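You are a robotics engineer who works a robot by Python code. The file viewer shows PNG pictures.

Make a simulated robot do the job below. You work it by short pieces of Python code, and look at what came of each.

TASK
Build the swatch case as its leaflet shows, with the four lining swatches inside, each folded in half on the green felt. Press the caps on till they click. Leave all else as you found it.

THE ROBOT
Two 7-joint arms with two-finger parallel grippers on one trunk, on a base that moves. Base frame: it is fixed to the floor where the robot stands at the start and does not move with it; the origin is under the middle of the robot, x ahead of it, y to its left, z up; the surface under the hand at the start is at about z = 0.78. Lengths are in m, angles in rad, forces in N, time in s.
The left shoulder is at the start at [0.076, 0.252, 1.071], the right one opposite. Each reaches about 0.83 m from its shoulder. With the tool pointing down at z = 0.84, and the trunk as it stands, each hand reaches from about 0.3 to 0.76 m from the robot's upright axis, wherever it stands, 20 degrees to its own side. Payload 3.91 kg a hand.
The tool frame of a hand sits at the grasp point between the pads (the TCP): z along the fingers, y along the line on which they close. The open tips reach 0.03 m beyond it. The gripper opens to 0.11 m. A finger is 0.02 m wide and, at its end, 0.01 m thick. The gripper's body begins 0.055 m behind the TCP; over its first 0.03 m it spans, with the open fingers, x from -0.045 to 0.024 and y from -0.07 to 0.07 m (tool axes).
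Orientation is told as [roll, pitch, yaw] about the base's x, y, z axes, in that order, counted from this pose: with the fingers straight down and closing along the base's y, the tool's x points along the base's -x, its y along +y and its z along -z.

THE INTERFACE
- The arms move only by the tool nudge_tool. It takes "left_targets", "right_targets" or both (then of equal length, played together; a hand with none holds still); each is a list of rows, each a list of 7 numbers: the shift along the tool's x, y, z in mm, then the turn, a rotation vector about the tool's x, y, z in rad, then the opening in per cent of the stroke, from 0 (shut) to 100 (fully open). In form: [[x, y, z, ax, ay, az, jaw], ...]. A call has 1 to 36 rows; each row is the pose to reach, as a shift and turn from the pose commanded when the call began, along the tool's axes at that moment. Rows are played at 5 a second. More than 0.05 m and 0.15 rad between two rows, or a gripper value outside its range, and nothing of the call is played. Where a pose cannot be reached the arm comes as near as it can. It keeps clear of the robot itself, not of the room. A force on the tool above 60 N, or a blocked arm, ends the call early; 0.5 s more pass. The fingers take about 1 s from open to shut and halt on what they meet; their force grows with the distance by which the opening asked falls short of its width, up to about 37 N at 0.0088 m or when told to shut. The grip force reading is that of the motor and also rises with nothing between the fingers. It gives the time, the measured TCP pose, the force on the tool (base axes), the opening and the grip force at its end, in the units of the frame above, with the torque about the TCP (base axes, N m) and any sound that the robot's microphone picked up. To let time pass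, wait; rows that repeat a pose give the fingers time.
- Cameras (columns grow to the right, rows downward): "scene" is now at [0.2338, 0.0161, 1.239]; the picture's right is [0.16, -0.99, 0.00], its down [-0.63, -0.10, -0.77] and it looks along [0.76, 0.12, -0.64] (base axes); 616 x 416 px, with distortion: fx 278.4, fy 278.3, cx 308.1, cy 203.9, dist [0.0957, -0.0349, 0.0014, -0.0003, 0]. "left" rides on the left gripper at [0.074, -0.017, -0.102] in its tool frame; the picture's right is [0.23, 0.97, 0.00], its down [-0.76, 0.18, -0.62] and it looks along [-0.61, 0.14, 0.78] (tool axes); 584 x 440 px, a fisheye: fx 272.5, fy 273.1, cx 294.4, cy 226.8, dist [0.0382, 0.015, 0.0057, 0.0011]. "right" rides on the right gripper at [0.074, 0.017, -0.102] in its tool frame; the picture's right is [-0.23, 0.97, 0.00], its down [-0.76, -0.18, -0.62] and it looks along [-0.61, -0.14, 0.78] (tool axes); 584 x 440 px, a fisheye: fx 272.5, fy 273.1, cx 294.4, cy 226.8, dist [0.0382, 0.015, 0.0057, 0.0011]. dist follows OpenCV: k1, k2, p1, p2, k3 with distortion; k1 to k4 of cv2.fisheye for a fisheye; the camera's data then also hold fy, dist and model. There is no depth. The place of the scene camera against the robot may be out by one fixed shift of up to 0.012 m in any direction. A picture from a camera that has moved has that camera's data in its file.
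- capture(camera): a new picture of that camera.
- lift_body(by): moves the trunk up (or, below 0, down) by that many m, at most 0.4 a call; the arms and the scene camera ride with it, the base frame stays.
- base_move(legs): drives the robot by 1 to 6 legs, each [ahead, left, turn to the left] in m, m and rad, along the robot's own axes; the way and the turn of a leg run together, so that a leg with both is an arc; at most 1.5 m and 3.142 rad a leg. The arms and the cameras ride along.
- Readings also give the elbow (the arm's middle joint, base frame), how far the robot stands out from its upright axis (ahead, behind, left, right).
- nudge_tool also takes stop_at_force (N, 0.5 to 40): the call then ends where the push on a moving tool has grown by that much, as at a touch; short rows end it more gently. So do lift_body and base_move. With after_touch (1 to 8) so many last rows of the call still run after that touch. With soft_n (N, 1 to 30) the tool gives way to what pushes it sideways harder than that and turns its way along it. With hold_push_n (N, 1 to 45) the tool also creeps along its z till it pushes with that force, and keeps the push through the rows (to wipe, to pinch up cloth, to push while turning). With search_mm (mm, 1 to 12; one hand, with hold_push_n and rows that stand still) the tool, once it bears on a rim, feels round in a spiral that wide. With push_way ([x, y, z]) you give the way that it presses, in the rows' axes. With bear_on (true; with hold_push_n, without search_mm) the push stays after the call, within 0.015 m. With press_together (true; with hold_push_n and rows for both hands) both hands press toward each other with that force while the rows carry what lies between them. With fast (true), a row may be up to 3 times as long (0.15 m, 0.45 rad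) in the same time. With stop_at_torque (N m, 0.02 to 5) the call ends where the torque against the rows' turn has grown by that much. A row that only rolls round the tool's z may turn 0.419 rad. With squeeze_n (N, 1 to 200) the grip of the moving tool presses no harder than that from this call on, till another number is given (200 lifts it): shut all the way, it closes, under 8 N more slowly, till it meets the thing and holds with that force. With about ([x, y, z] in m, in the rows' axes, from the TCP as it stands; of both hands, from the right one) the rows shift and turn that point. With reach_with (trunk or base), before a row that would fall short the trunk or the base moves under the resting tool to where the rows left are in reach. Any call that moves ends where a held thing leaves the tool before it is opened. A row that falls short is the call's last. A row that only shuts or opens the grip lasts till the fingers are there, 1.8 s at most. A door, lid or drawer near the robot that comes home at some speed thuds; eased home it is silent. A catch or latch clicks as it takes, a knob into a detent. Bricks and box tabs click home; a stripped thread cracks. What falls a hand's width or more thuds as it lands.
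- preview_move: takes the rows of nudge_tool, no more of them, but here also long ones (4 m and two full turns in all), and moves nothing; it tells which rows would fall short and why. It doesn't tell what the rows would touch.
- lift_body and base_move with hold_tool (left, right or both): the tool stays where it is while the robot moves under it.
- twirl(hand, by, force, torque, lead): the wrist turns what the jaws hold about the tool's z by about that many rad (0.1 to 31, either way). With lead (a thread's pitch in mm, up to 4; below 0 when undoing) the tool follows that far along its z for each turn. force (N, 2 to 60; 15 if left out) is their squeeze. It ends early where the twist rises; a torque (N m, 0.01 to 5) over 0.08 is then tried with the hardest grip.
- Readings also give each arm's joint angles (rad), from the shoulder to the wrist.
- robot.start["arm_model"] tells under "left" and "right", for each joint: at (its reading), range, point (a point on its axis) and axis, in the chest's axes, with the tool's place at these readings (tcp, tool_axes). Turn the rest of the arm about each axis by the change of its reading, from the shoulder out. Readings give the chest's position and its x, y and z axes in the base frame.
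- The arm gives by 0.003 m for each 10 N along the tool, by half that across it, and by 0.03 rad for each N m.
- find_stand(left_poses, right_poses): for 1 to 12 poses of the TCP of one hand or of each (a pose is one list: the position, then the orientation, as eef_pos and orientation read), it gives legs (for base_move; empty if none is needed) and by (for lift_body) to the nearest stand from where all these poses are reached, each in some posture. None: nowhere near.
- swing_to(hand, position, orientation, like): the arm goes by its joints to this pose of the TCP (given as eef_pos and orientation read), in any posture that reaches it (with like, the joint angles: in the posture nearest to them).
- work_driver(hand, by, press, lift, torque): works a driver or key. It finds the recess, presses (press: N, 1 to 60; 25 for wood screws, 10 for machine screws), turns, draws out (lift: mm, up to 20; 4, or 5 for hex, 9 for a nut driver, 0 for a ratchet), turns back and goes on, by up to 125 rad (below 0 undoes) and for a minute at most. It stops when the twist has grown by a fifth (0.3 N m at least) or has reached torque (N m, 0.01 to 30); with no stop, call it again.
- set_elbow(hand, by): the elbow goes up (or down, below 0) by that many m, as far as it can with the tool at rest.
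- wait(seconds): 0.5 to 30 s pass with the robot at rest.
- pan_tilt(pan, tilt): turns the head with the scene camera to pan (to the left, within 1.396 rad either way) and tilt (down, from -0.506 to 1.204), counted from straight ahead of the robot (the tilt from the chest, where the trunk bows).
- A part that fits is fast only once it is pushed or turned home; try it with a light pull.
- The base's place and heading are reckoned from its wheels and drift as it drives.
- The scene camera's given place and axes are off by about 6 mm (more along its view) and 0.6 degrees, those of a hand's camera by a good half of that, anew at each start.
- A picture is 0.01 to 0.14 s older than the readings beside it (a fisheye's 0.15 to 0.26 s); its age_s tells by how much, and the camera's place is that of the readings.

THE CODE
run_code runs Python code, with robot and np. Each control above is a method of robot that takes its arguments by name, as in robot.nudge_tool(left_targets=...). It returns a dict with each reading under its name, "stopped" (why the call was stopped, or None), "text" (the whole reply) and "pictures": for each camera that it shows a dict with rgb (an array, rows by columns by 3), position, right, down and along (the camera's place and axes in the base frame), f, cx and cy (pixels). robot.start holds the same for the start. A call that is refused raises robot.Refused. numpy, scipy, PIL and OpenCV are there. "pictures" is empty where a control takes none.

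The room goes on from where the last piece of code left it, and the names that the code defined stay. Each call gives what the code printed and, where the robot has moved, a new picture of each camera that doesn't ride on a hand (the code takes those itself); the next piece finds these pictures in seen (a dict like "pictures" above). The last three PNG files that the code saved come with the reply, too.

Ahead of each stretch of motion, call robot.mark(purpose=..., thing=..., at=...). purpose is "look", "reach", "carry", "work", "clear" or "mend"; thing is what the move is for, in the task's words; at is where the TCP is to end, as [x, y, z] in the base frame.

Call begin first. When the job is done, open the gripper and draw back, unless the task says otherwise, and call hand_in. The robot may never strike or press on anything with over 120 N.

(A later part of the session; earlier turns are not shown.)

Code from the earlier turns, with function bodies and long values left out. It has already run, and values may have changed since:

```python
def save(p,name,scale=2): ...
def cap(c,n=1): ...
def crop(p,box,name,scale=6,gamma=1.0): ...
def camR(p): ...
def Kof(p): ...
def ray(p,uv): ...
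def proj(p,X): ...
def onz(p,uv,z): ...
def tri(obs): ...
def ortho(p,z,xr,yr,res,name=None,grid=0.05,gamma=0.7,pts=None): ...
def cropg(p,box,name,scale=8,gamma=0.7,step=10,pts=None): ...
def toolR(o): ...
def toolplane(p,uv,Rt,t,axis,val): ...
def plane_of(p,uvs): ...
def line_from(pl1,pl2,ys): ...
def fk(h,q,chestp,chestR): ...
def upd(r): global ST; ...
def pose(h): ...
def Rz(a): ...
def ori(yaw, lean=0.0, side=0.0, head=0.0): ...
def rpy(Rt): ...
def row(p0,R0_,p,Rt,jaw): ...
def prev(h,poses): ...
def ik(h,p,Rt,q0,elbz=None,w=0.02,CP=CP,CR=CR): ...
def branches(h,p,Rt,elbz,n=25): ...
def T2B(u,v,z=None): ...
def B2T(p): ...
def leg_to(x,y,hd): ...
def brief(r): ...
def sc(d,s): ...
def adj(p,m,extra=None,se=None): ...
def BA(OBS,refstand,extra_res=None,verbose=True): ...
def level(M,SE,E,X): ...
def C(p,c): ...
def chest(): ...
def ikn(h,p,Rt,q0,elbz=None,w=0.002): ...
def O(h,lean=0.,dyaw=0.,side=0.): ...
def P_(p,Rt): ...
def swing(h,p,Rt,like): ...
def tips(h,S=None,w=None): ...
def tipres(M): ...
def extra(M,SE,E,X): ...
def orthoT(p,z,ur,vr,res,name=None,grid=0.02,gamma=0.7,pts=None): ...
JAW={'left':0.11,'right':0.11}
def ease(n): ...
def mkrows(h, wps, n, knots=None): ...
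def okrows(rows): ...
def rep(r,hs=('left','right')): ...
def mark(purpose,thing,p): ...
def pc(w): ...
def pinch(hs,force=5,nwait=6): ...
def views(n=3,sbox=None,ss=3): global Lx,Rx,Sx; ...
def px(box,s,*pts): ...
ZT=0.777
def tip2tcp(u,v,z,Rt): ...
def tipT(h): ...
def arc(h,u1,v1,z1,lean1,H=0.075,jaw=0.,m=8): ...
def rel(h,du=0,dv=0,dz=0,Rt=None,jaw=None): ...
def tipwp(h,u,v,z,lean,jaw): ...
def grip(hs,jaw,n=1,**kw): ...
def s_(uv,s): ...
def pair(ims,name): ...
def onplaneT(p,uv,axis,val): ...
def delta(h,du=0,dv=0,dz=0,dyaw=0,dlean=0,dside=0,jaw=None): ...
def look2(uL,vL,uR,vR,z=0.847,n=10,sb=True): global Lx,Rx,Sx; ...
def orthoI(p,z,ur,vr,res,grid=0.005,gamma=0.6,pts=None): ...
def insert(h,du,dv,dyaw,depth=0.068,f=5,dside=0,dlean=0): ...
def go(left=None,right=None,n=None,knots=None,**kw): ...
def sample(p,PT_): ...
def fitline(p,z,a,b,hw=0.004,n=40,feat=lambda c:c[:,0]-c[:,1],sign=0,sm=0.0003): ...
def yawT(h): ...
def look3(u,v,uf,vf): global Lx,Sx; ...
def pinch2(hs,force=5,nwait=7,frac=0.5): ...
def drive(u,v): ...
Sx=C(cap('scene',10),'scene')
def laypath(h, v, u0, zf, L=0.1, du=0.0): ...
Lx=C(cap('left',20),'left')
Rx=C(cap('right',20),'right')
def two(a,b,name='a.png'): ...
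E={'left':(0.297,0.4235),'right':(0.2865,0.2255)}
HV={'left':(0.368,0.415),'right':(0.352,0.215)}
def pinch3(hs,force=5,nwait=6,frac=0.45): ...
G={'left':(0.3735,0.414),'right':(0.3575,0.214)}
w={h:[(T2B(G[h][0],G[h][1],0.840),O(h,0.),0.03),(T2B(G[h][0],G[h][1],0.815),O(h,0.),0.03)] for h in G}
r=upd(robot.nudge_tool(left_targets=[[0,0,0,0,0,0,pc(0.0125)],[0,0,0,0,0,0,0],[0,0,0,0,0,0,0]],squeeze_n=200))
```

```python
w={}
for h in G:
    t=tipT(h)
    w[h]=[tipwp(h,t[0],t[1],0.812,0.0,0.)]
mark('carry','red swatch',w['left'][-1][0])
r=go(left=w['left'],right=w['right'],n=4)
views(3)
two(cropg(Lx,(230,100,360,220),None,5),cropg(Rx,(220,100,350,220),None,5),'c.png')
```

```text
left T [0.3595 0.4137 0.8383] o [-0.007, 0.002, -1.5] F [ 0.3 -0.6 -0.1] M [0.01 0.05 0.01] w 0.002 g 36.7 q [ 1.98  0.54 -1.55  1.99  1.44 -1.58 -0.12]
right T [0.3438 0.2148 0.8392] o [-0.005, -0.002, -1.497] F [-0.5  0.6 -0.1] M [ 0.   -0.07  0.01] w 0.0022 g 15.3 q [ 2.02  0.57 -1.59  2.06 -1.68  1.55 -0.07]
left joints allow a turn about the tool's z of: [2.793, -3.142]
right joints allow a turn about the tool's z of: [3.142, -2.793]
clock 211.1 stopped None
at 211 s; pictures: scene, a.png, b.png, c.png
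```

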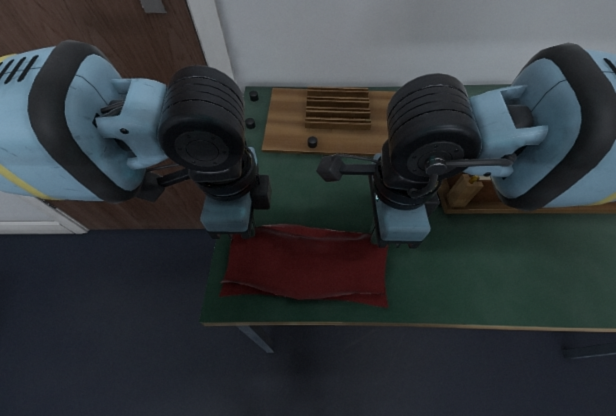

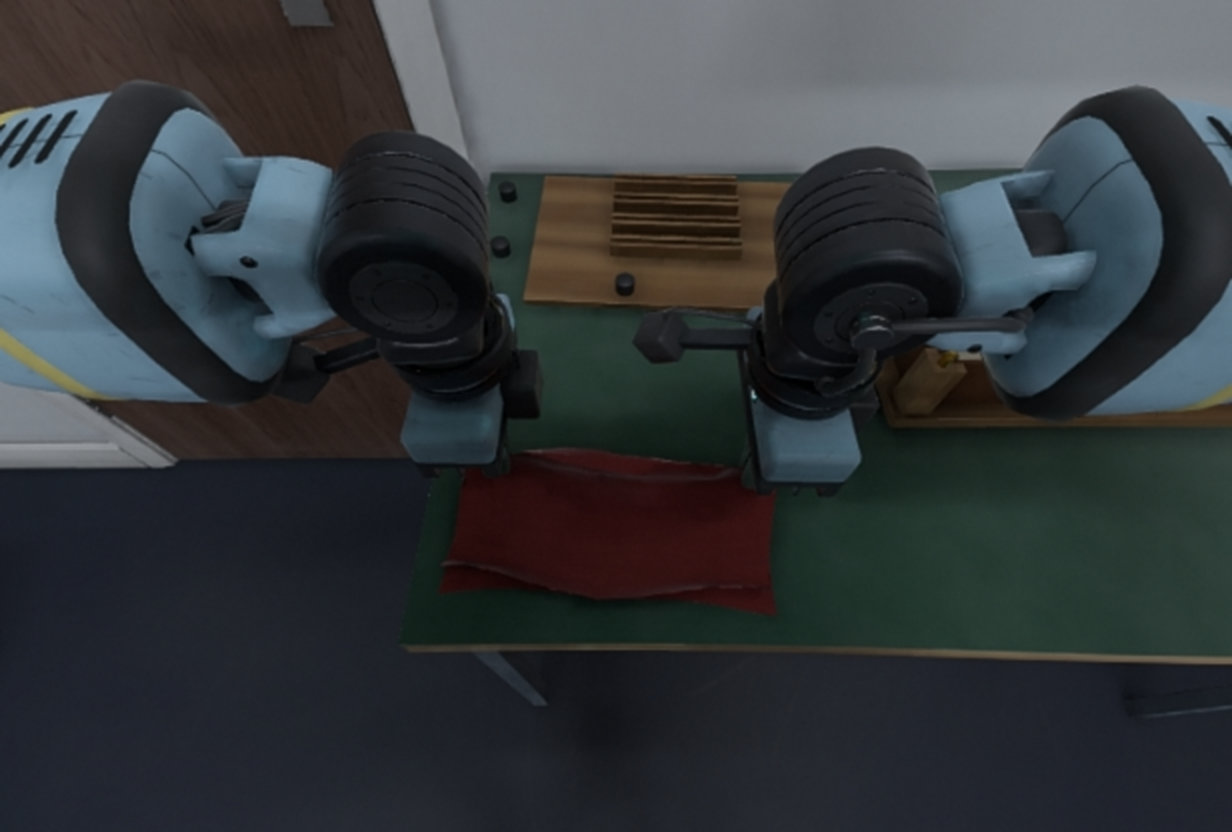

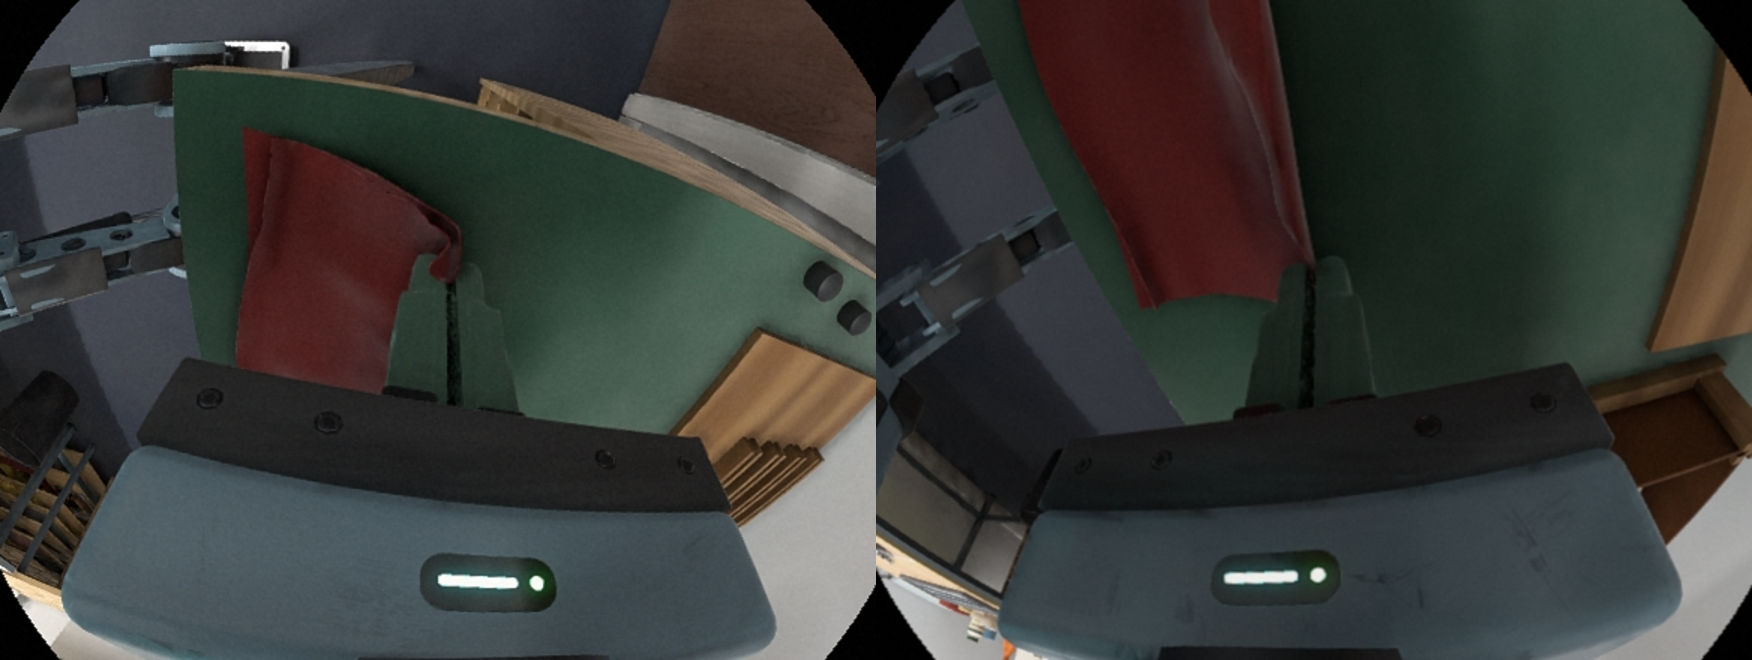

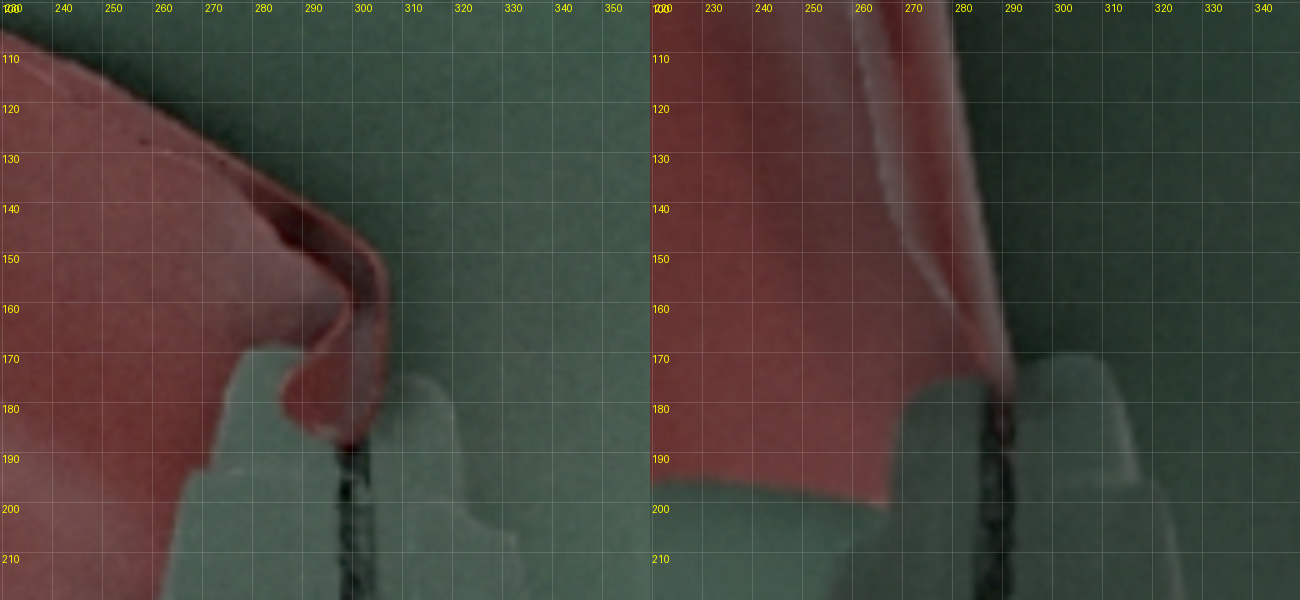

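```python
w={}
VR={'left':0.4145,'right':0.2155}
for h in G:
    t=tipT(h)
    w[h]=[tipwp(h,0.345,VR[h],0.885,0.06,0.),tipwp(h,0.365,VR[h],0.96,0.15,0.),tipwp(h,0.40,VR[h],1.0,0.18,0.)]
mark('carry','red swatch',T2B(0.452,0.0185,1.03))
r=go(left=w['left'],right=w['right'],n=11)
if r is not None:
    views(1)
    print(tipT('left'),tipT('right'))
```

```text
left T [0.3946 0.4141 1.0299] o [0.182, 0.004, -1.489] F [ 0.2 -0.6  0.1] M [ 0.04  0.05 -0.01] w 0.002 g 36.7 q [ 2.35  0.51 -1.4   1.9   1.68 -1.74 -0.16]
right T [0.3955 0.2156 1.0295] o [0.178, 0.0, -1.492] F [ 0.6  0.6 -0.1] M [-0.02  0.08  0.01] w 0.0022 g 15.1 q [ 2.33  0.52 -1.38  1.91 -1.47  1.76 -0.18]
left joints allow a turn about the tool's z of: [2.793, -3.142]
right joints allow a turn about the tool's z of: [3.142, -2.793]
clock 213.7 stopped None
[0.4    0.4142 1.0004] [0.4008 0.2157 1.    ]
at 214 s; pictures: scene, a.png, b.png
```

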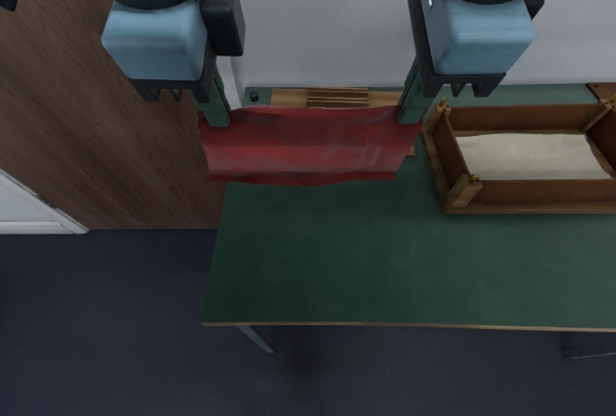

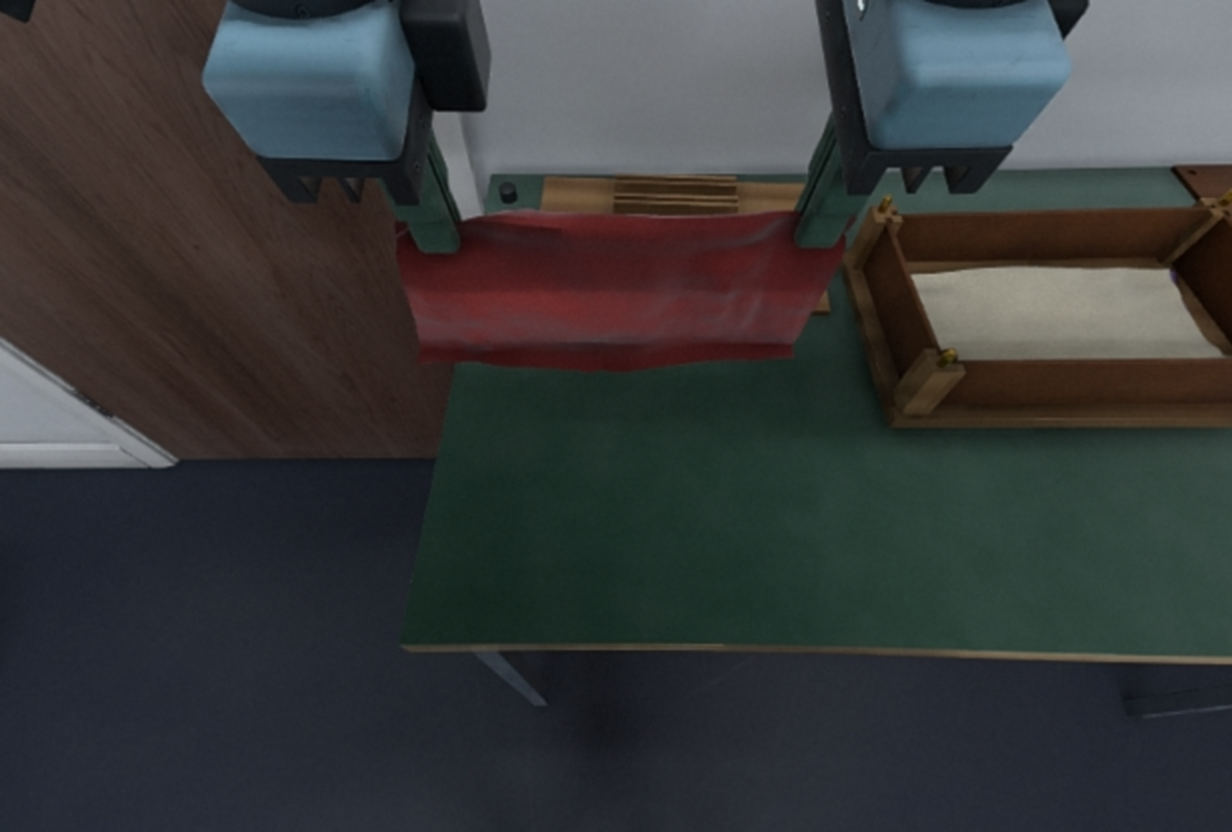

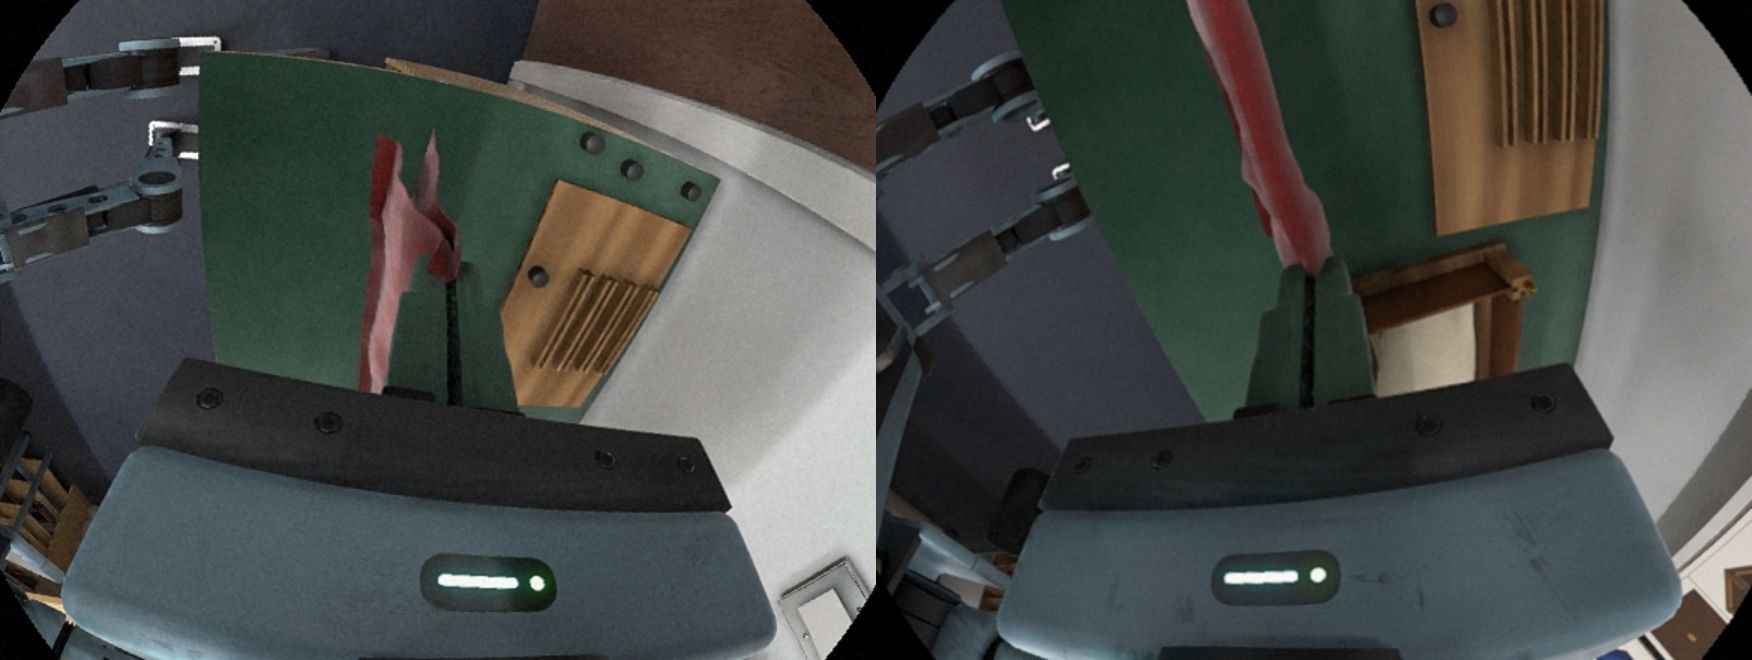

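```python
r=drive(-0.02,-0.076)
upd(robot.wait(seconds=0.5))
views(3)
print(tipT('left'),tipT('right'))
two(cropg(Lx,(220,30,340,200),None,5),cropg(Sx,(180,90,430,250),None,4),'c.png')
```

```text
left T [0.4506 0.0292 1.0296] o [0.182, 0.004, -1.487] F [ 0.1 -0.4  0. ] M [ 0.02  0.04 -0.01] w 0.002 g 36.8 q [ 2.35  0.51 -1.4   1.9   1.68 -1.74 -0.16]
right T [ 0.4507 -0.1689  1.0295] o [0.178, 0.0, -1.49] F [0.3 0.6 0.2] M [-0.03  0.06  0.01] w 0.0022 g 15.3 q [ 2.33  0.52 -1.38  1.91 -1.47  1.76 -0.18]
clock 218.6 stopped None
base [-0.0226 -0.0688] 0.082
[0.4561 0.0294 1.    ] [ 0.4559 -0.1688  1.0001]
at 220 s; pictures: scene, a.png, b.png, c.png
```

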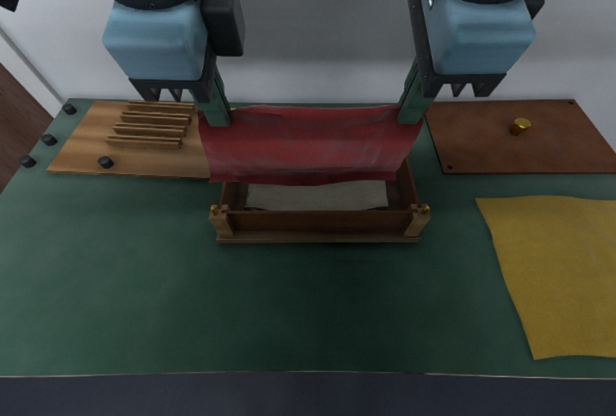

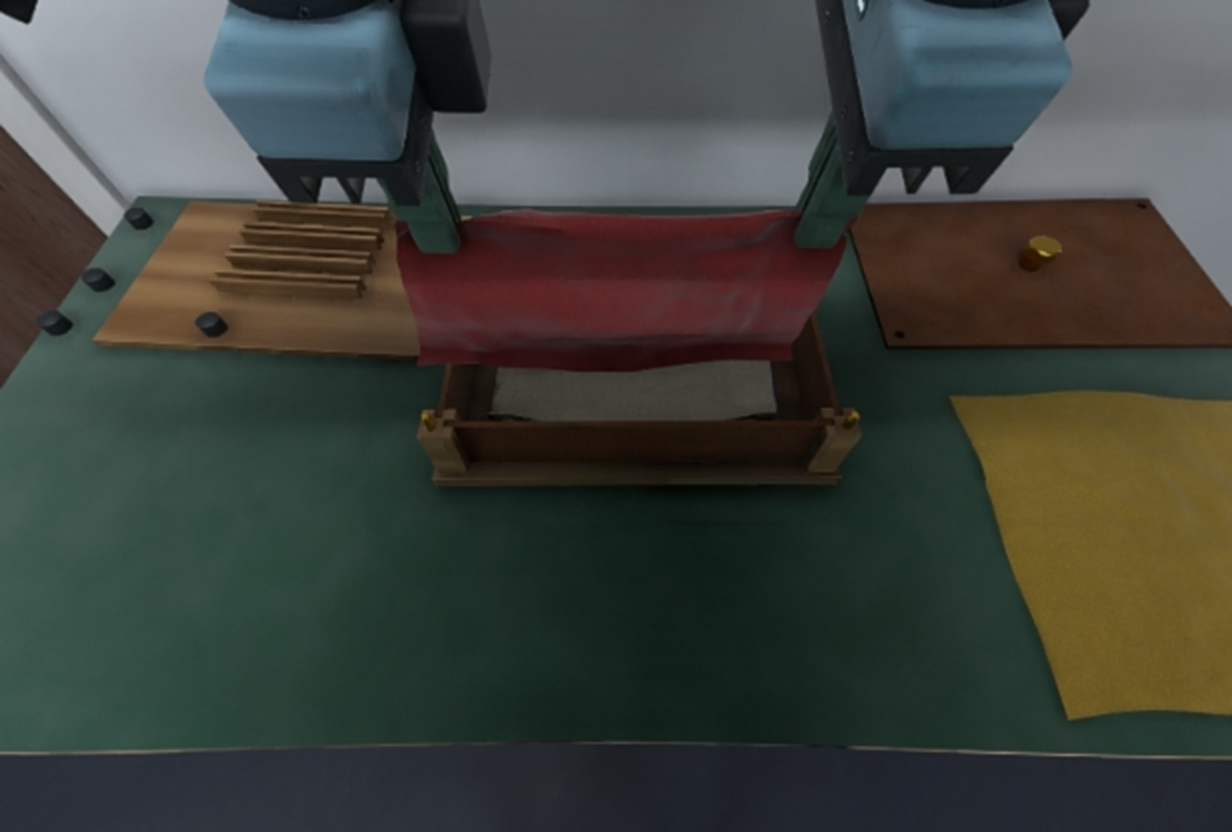

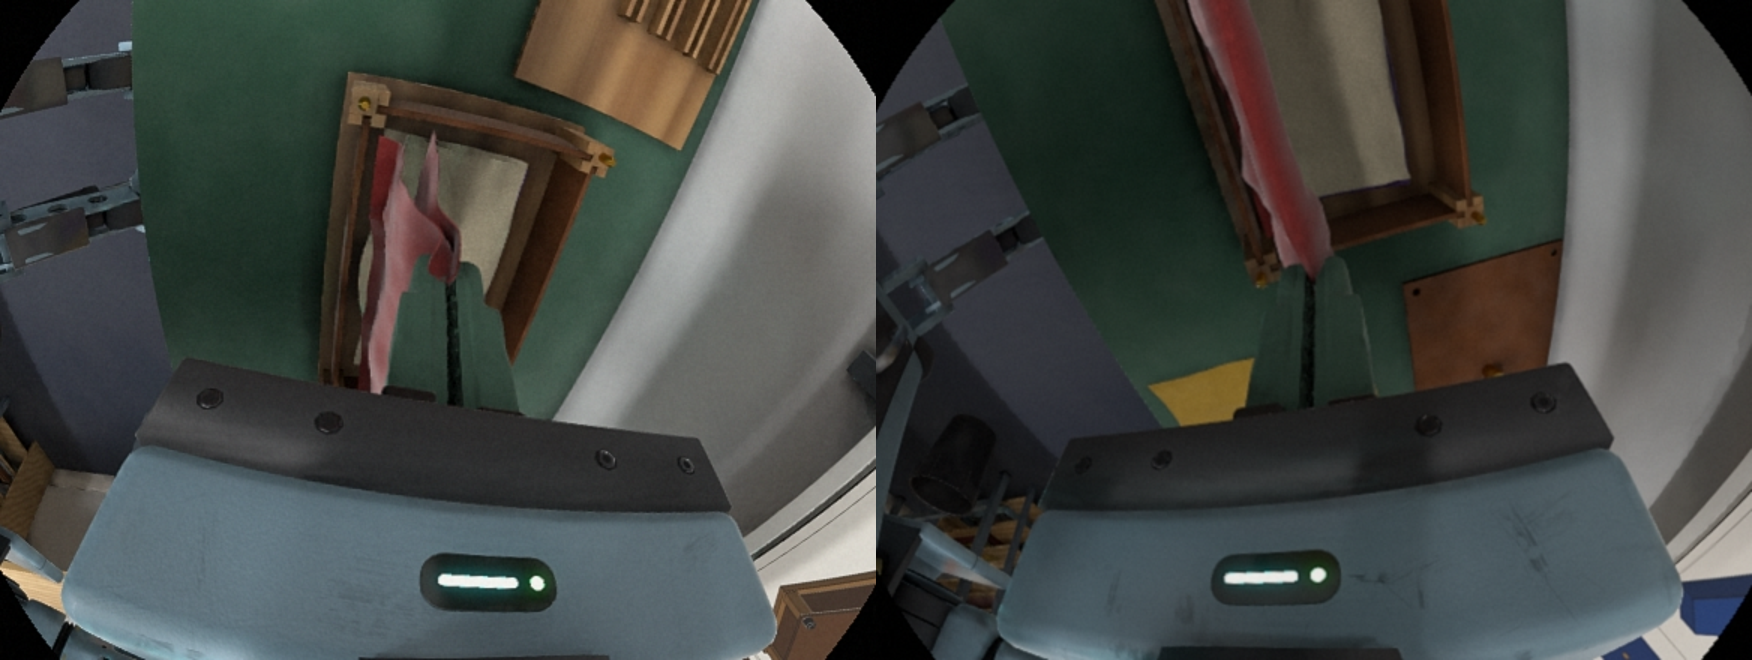

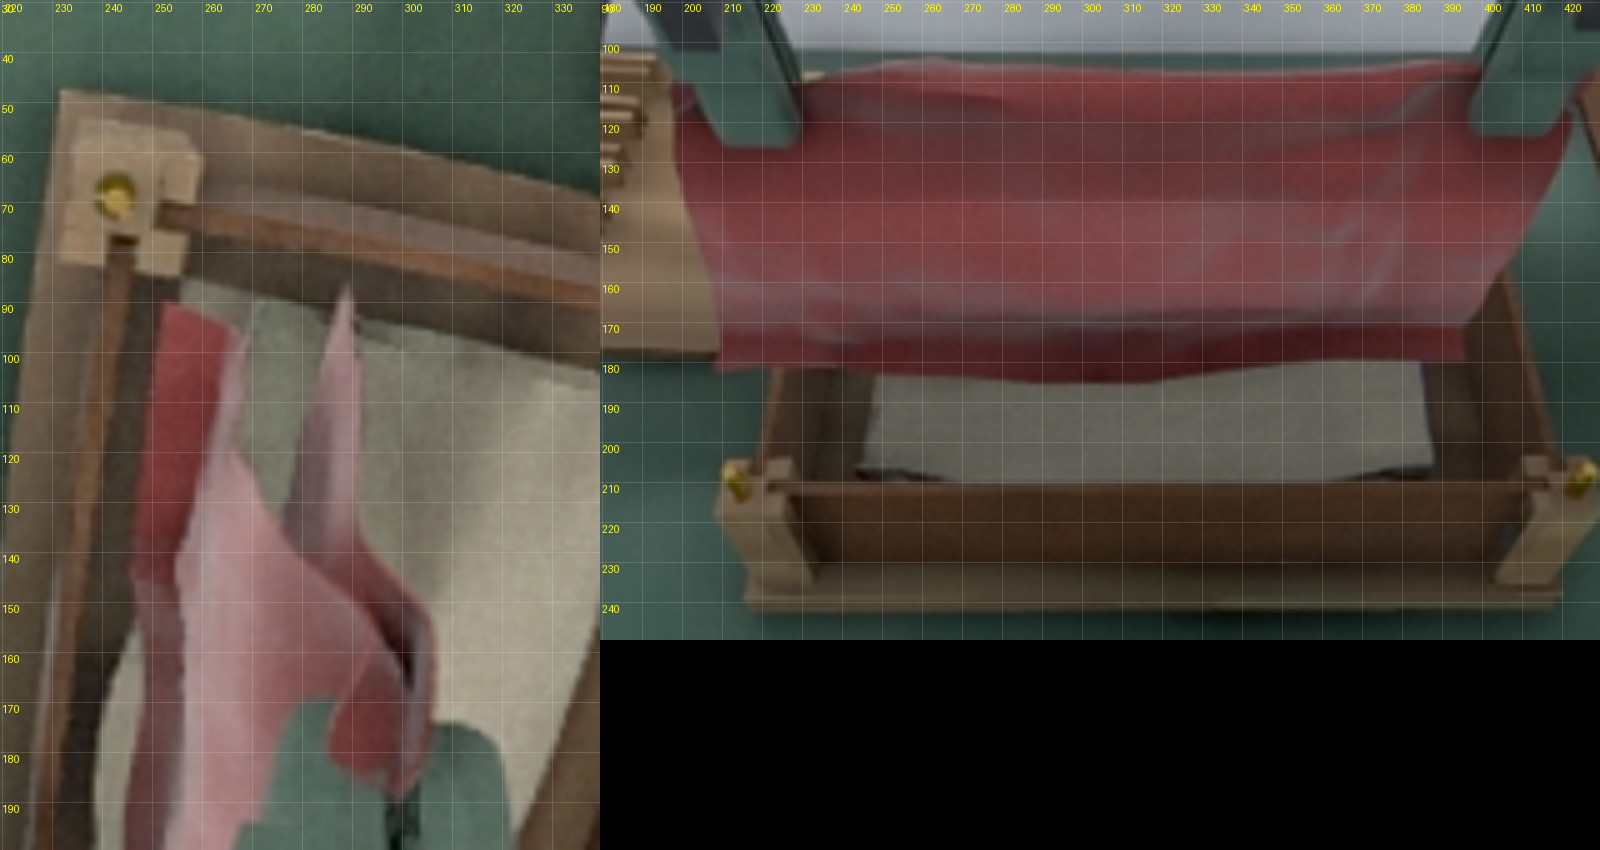

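```python
X,e=tri([(Sx,(208.5,182)),(Lx,(252.5,90))]); print('near layer corner',B2T(X),e)
X,e=tri([(Sx,(212.5,208)),(Lx,(243,70))]); print('NL pin',B2T(X),e)
X,e=tri([(Sx,(426,207)),(Rx,s_((1262-876,279),1.5))]); print('NR pin',B2T(X),e)
for z in (0.88,0.89,0.90): print(z,B2T(onz(Lx,[(289,86)],z)))
print(onplaneT(Sx,[(208.5,182),(305,185),(395,179)],0,0.437))
```

```text
near layer corner [0.4302 0.0622 0.9139] [array([ 0.7, -0.5]), array([-0.8, -1.1])]
NL pin [0.4222 0.0699 0.8633] [array([ 0.8, -0.6]), array([-0.8, -1.2])]
NR pin [ 0.4223 -0.2308  0.8648] [array([-0.7,  0.2]), array([0.3, 0.8])]
0.88 [[0.465  0.0639 0.88  ]]
0.89 [[0.4629 0.0655 0.89  ]]
0.9 [[0.4608 0.0672 0.9   ]]
[[ 0.437   0.0674  0.9035]
 [ 0.437  -0.0608  0.8976]
 [ 0.437  -0.179   0.911 ]]
at 220 s; pictures: none, as the robot has not moved
```

```python
V1={'left':0.012,'right':-0.186}
zf=0.802
pts=[(0.464,0.972,0.17),(0.463,0.940,0.13),(0.450,0.916,0.05),(0.466,0.895,-0.02),(0.495,zf+0.062,-0.14),(0.526,zf+0.032,-0.26),(0.556,zf+0.013,-0.33)]
w={h:[tipwp(h,u,V1[h]+(0.003 if i==0 else 0),z,l,0.) for i,(u,z,l) in enumerate(pts)] for h in V1}
mark('carry','red swatch',w['left'][-1][0])
r=go(left=w['left'],right=w['right'],n=24)
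if r is not None:
    views(3)
    print(tipT('left'),tipT('right'))
    two(orthoI(Lx,0.805,(0.42,0.62),(-0.06,0.09),0.00025,0.01),orthoI(Rx,0.805,(0.42,0.62),(-0.24,-0.09),0.00025,0.01),'c.png')
```

```text
left T [0.5653 0.0112 0.8437] o [-0.331, 0.002, -1.496] F [-0.  -0.1  0.2] M [-0.   -0.01  0.01] w 0.002 g 37.1 q [ 2.02  0.14 -1.54  0.9   1.71 -1.76 -0.8 ]
right T [ 0.5656 -0.1863  0.8437] o [-0.33, -0.002, -1.497] F [-0.6 -0.7 -0.5] M [ 0.12 -0.06 -0.02] w 0.0022 g 15.0 q [ 2.01  0.25 -1.52  0.99 -1.45  1.77 -0.81]
left joints allow a turn about the tool's z of: [2.094, -3.84]
right joints allow a turn about the tool's z of: [3.84, -2.094]
clock 225.0 stopped None
[0.5556 0.0113 0.8153] [ 0.5559 -0.1863  0.8153]
at 225 s; pictures: scene, a.png, b.png, c.png
```

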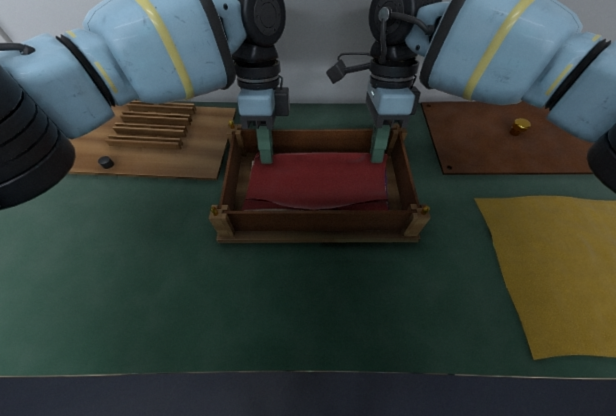

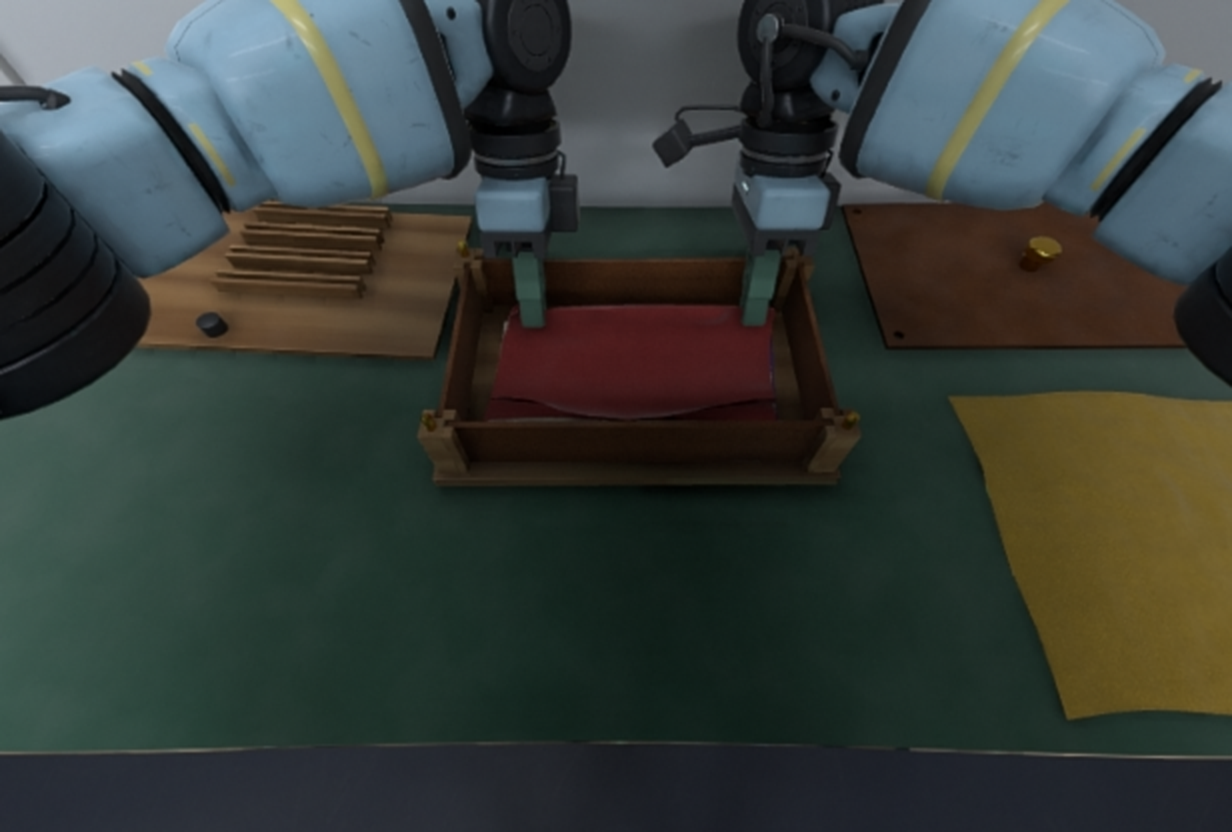

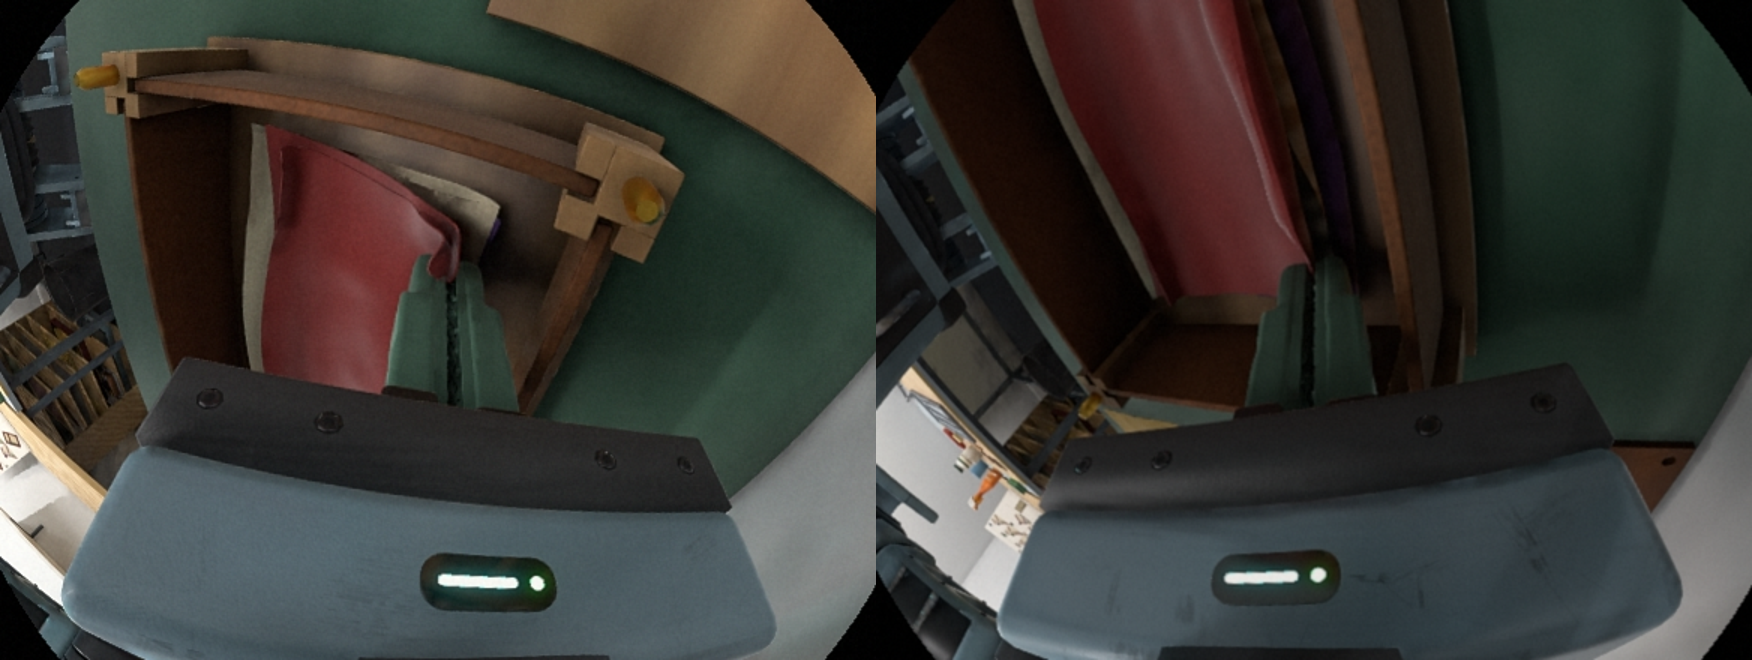

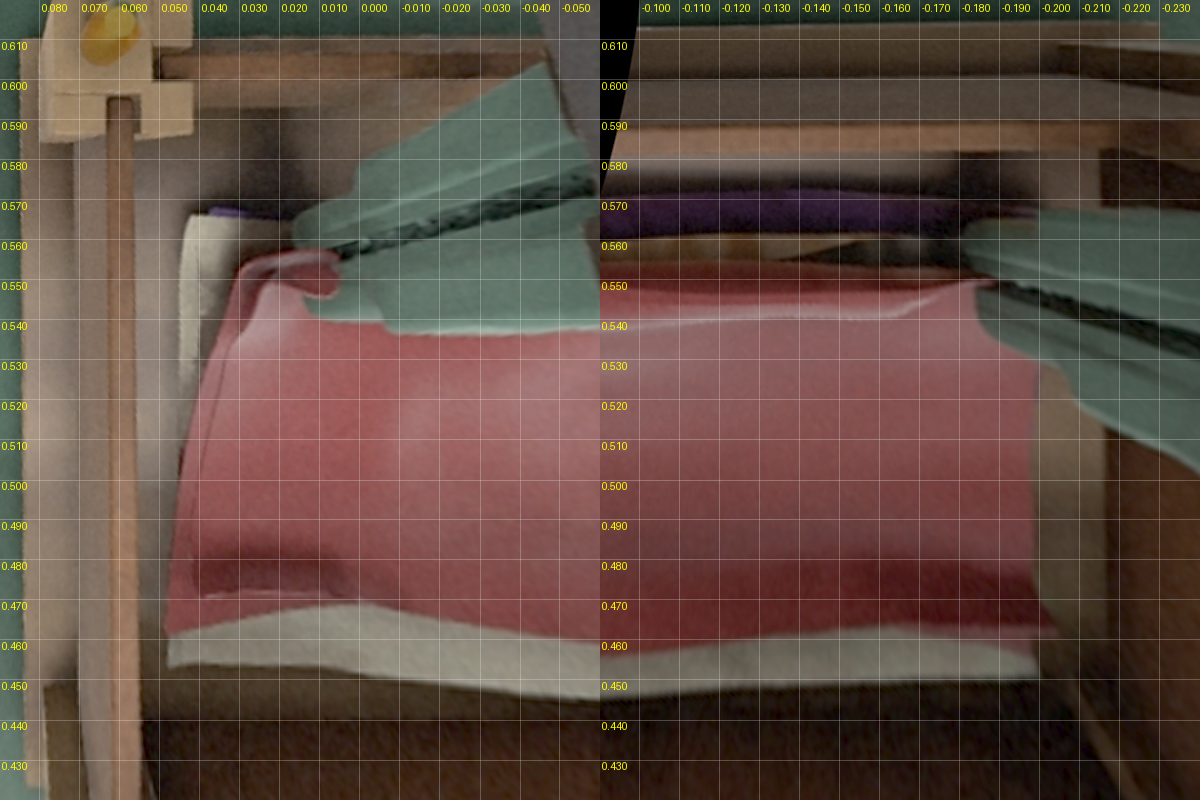

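```python
w={}
for h in V1:
    v=V1[h]
    w[h]=[tipwp(h,0.558,v,0.8135,-0.27,0.012),tipwp(h,0.565,v,0.8115,-0.12,0.015),tipwp(h,0.570,v,0.8105,0.02,0.015),tipwp(h,0.570,v,0.834,0.05,0.015),tipwp(h,0.548,v,0.89,0.05,0.02)]
mark('clear','red swatch',w['left'][-1][0])
r=go(left=w['left'],right=w['right'],n=13,knots=[0,.18,.36,.55,.72,1])
if r is not None:
    views(3)
    print(tipT('left'),tipT('right'))
    two(orthoI(Lx,0.805,(0.42,0.62),(-0.06,0.09),0.00025,0.01),orthoI(Rx,0.805,(0.42,0.62),(-0.24,-0.09),0.00025,0.01),'c.png')
```

```text
left T [0.5462 0.013  0.9194] o [0.05, -0.003, -1.491] F [ 0.4 -0.2 -0.2] M [0.03 0.05 0.01] w 0.0198 g 0.1 q [ 2.17  0.36 -1.53  1.47  1.56 -1.6  -0.46]
right T [ 0.5461 -0.1864  0.9193] o [0.05, 0.0, -1.492] F [ 0.1 -0.2 -0.2] M [0.02 0.01 0.01] w 0.0184 g 0.1 q [ 2.15  0.46 -1.51  1.53 -1.59  1.62 -0.5 ]
left joints allow a turn about the tool's z of: [2.443, -3.491]
right joints allow a turn about the tool's z of: [3.491, -2.443]
clock 228.3 stopped None
[0.5477 0.013  0.8894] [ 0.5476 -0.1864  0.8893]
at 228 s; pictures: scene, a.png, b.png, c.png
```

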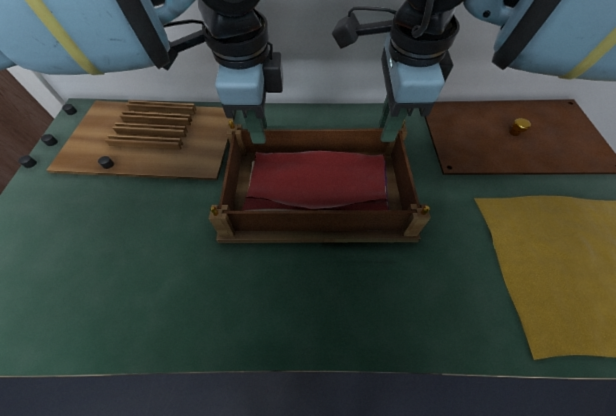

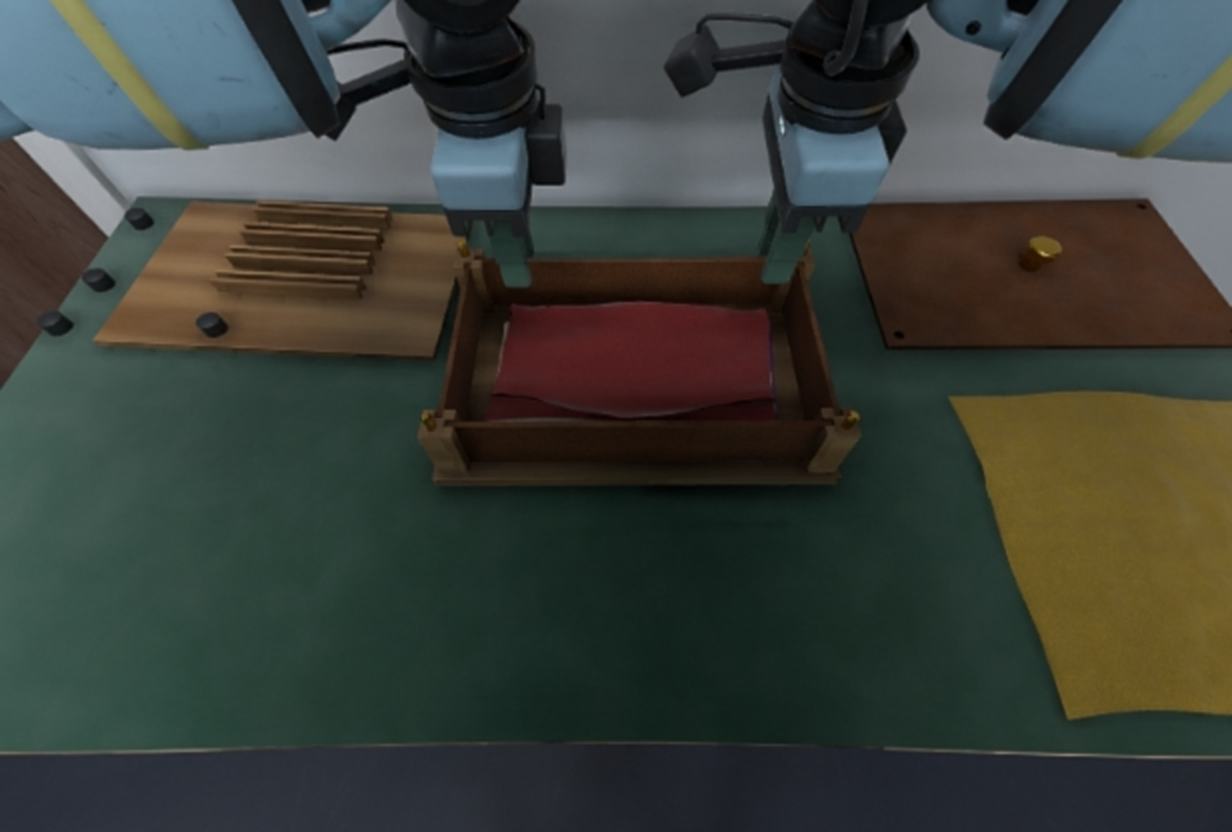

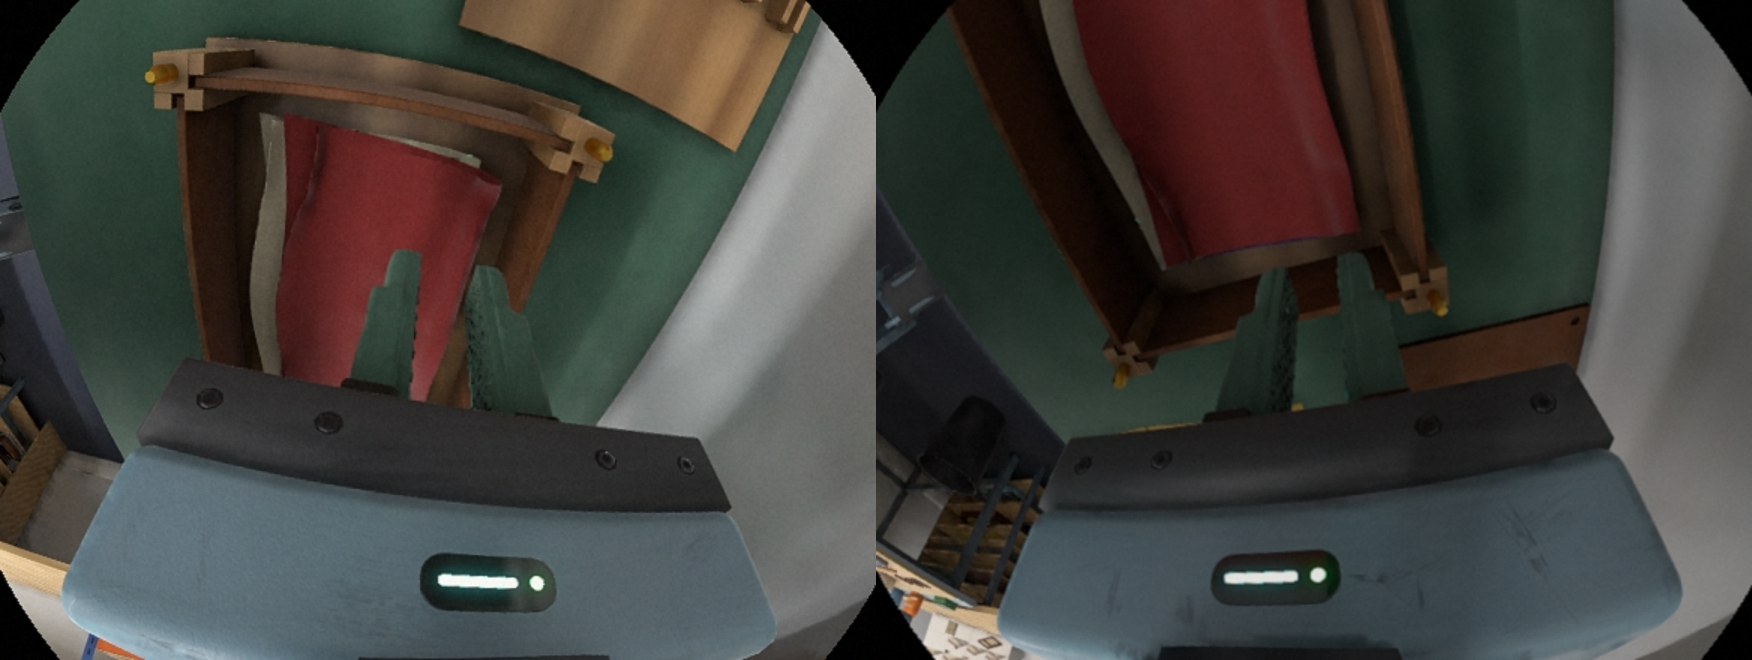

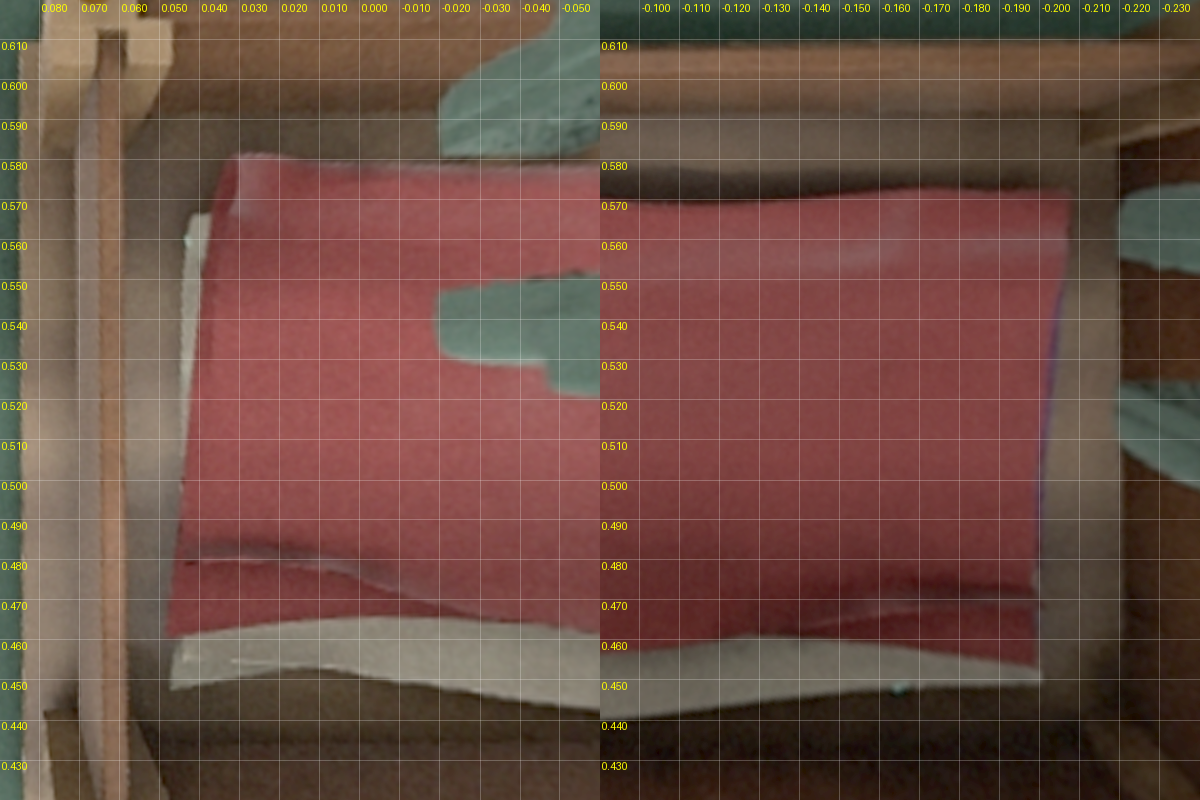

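```python
mark('reach','yellow swatch',T2B(0.49,-0.397,0.919))
r=drive(-0.079,-0.484)
views(3)
two(orthoI(Lx,ZT,(0.22,0.54),(-0.51,-0.33),0.0003,0.01),orthoI(Rx,ZT,(0.22,0.54),(-0.66,-0.48),0.0003,0.01),'c.png')
Lyel,Ryel,Syel=Lx,Rx,Sx
```

```text
left T [ 0.4893 -0.4001  0.9195] o [0.051, -0.003, -1.497] F [0.1 0.1 0.1] M [0.   0.03 0.01] w 0.0198 g 0.0 q [ 2.17  0.36 -1.53  1.47  1.57 -1.6  -0.46]
right T [ 0.4882 -0.5988  0.9201] o [0.051, 0.0, -1.499] F [ 0.5 -0.1  0. ] M [0.02 0.05 0.02] w 0.0184 g 0.0 q [ 2.15  0.46 -1.51  1.53 -1.59  1.62 -0.5 ]
clock 232.6 stopped None
base [-0.0836 -0.4774] 0.074
at 233 s; pictures: scene, a.png, b.png, c.png
```

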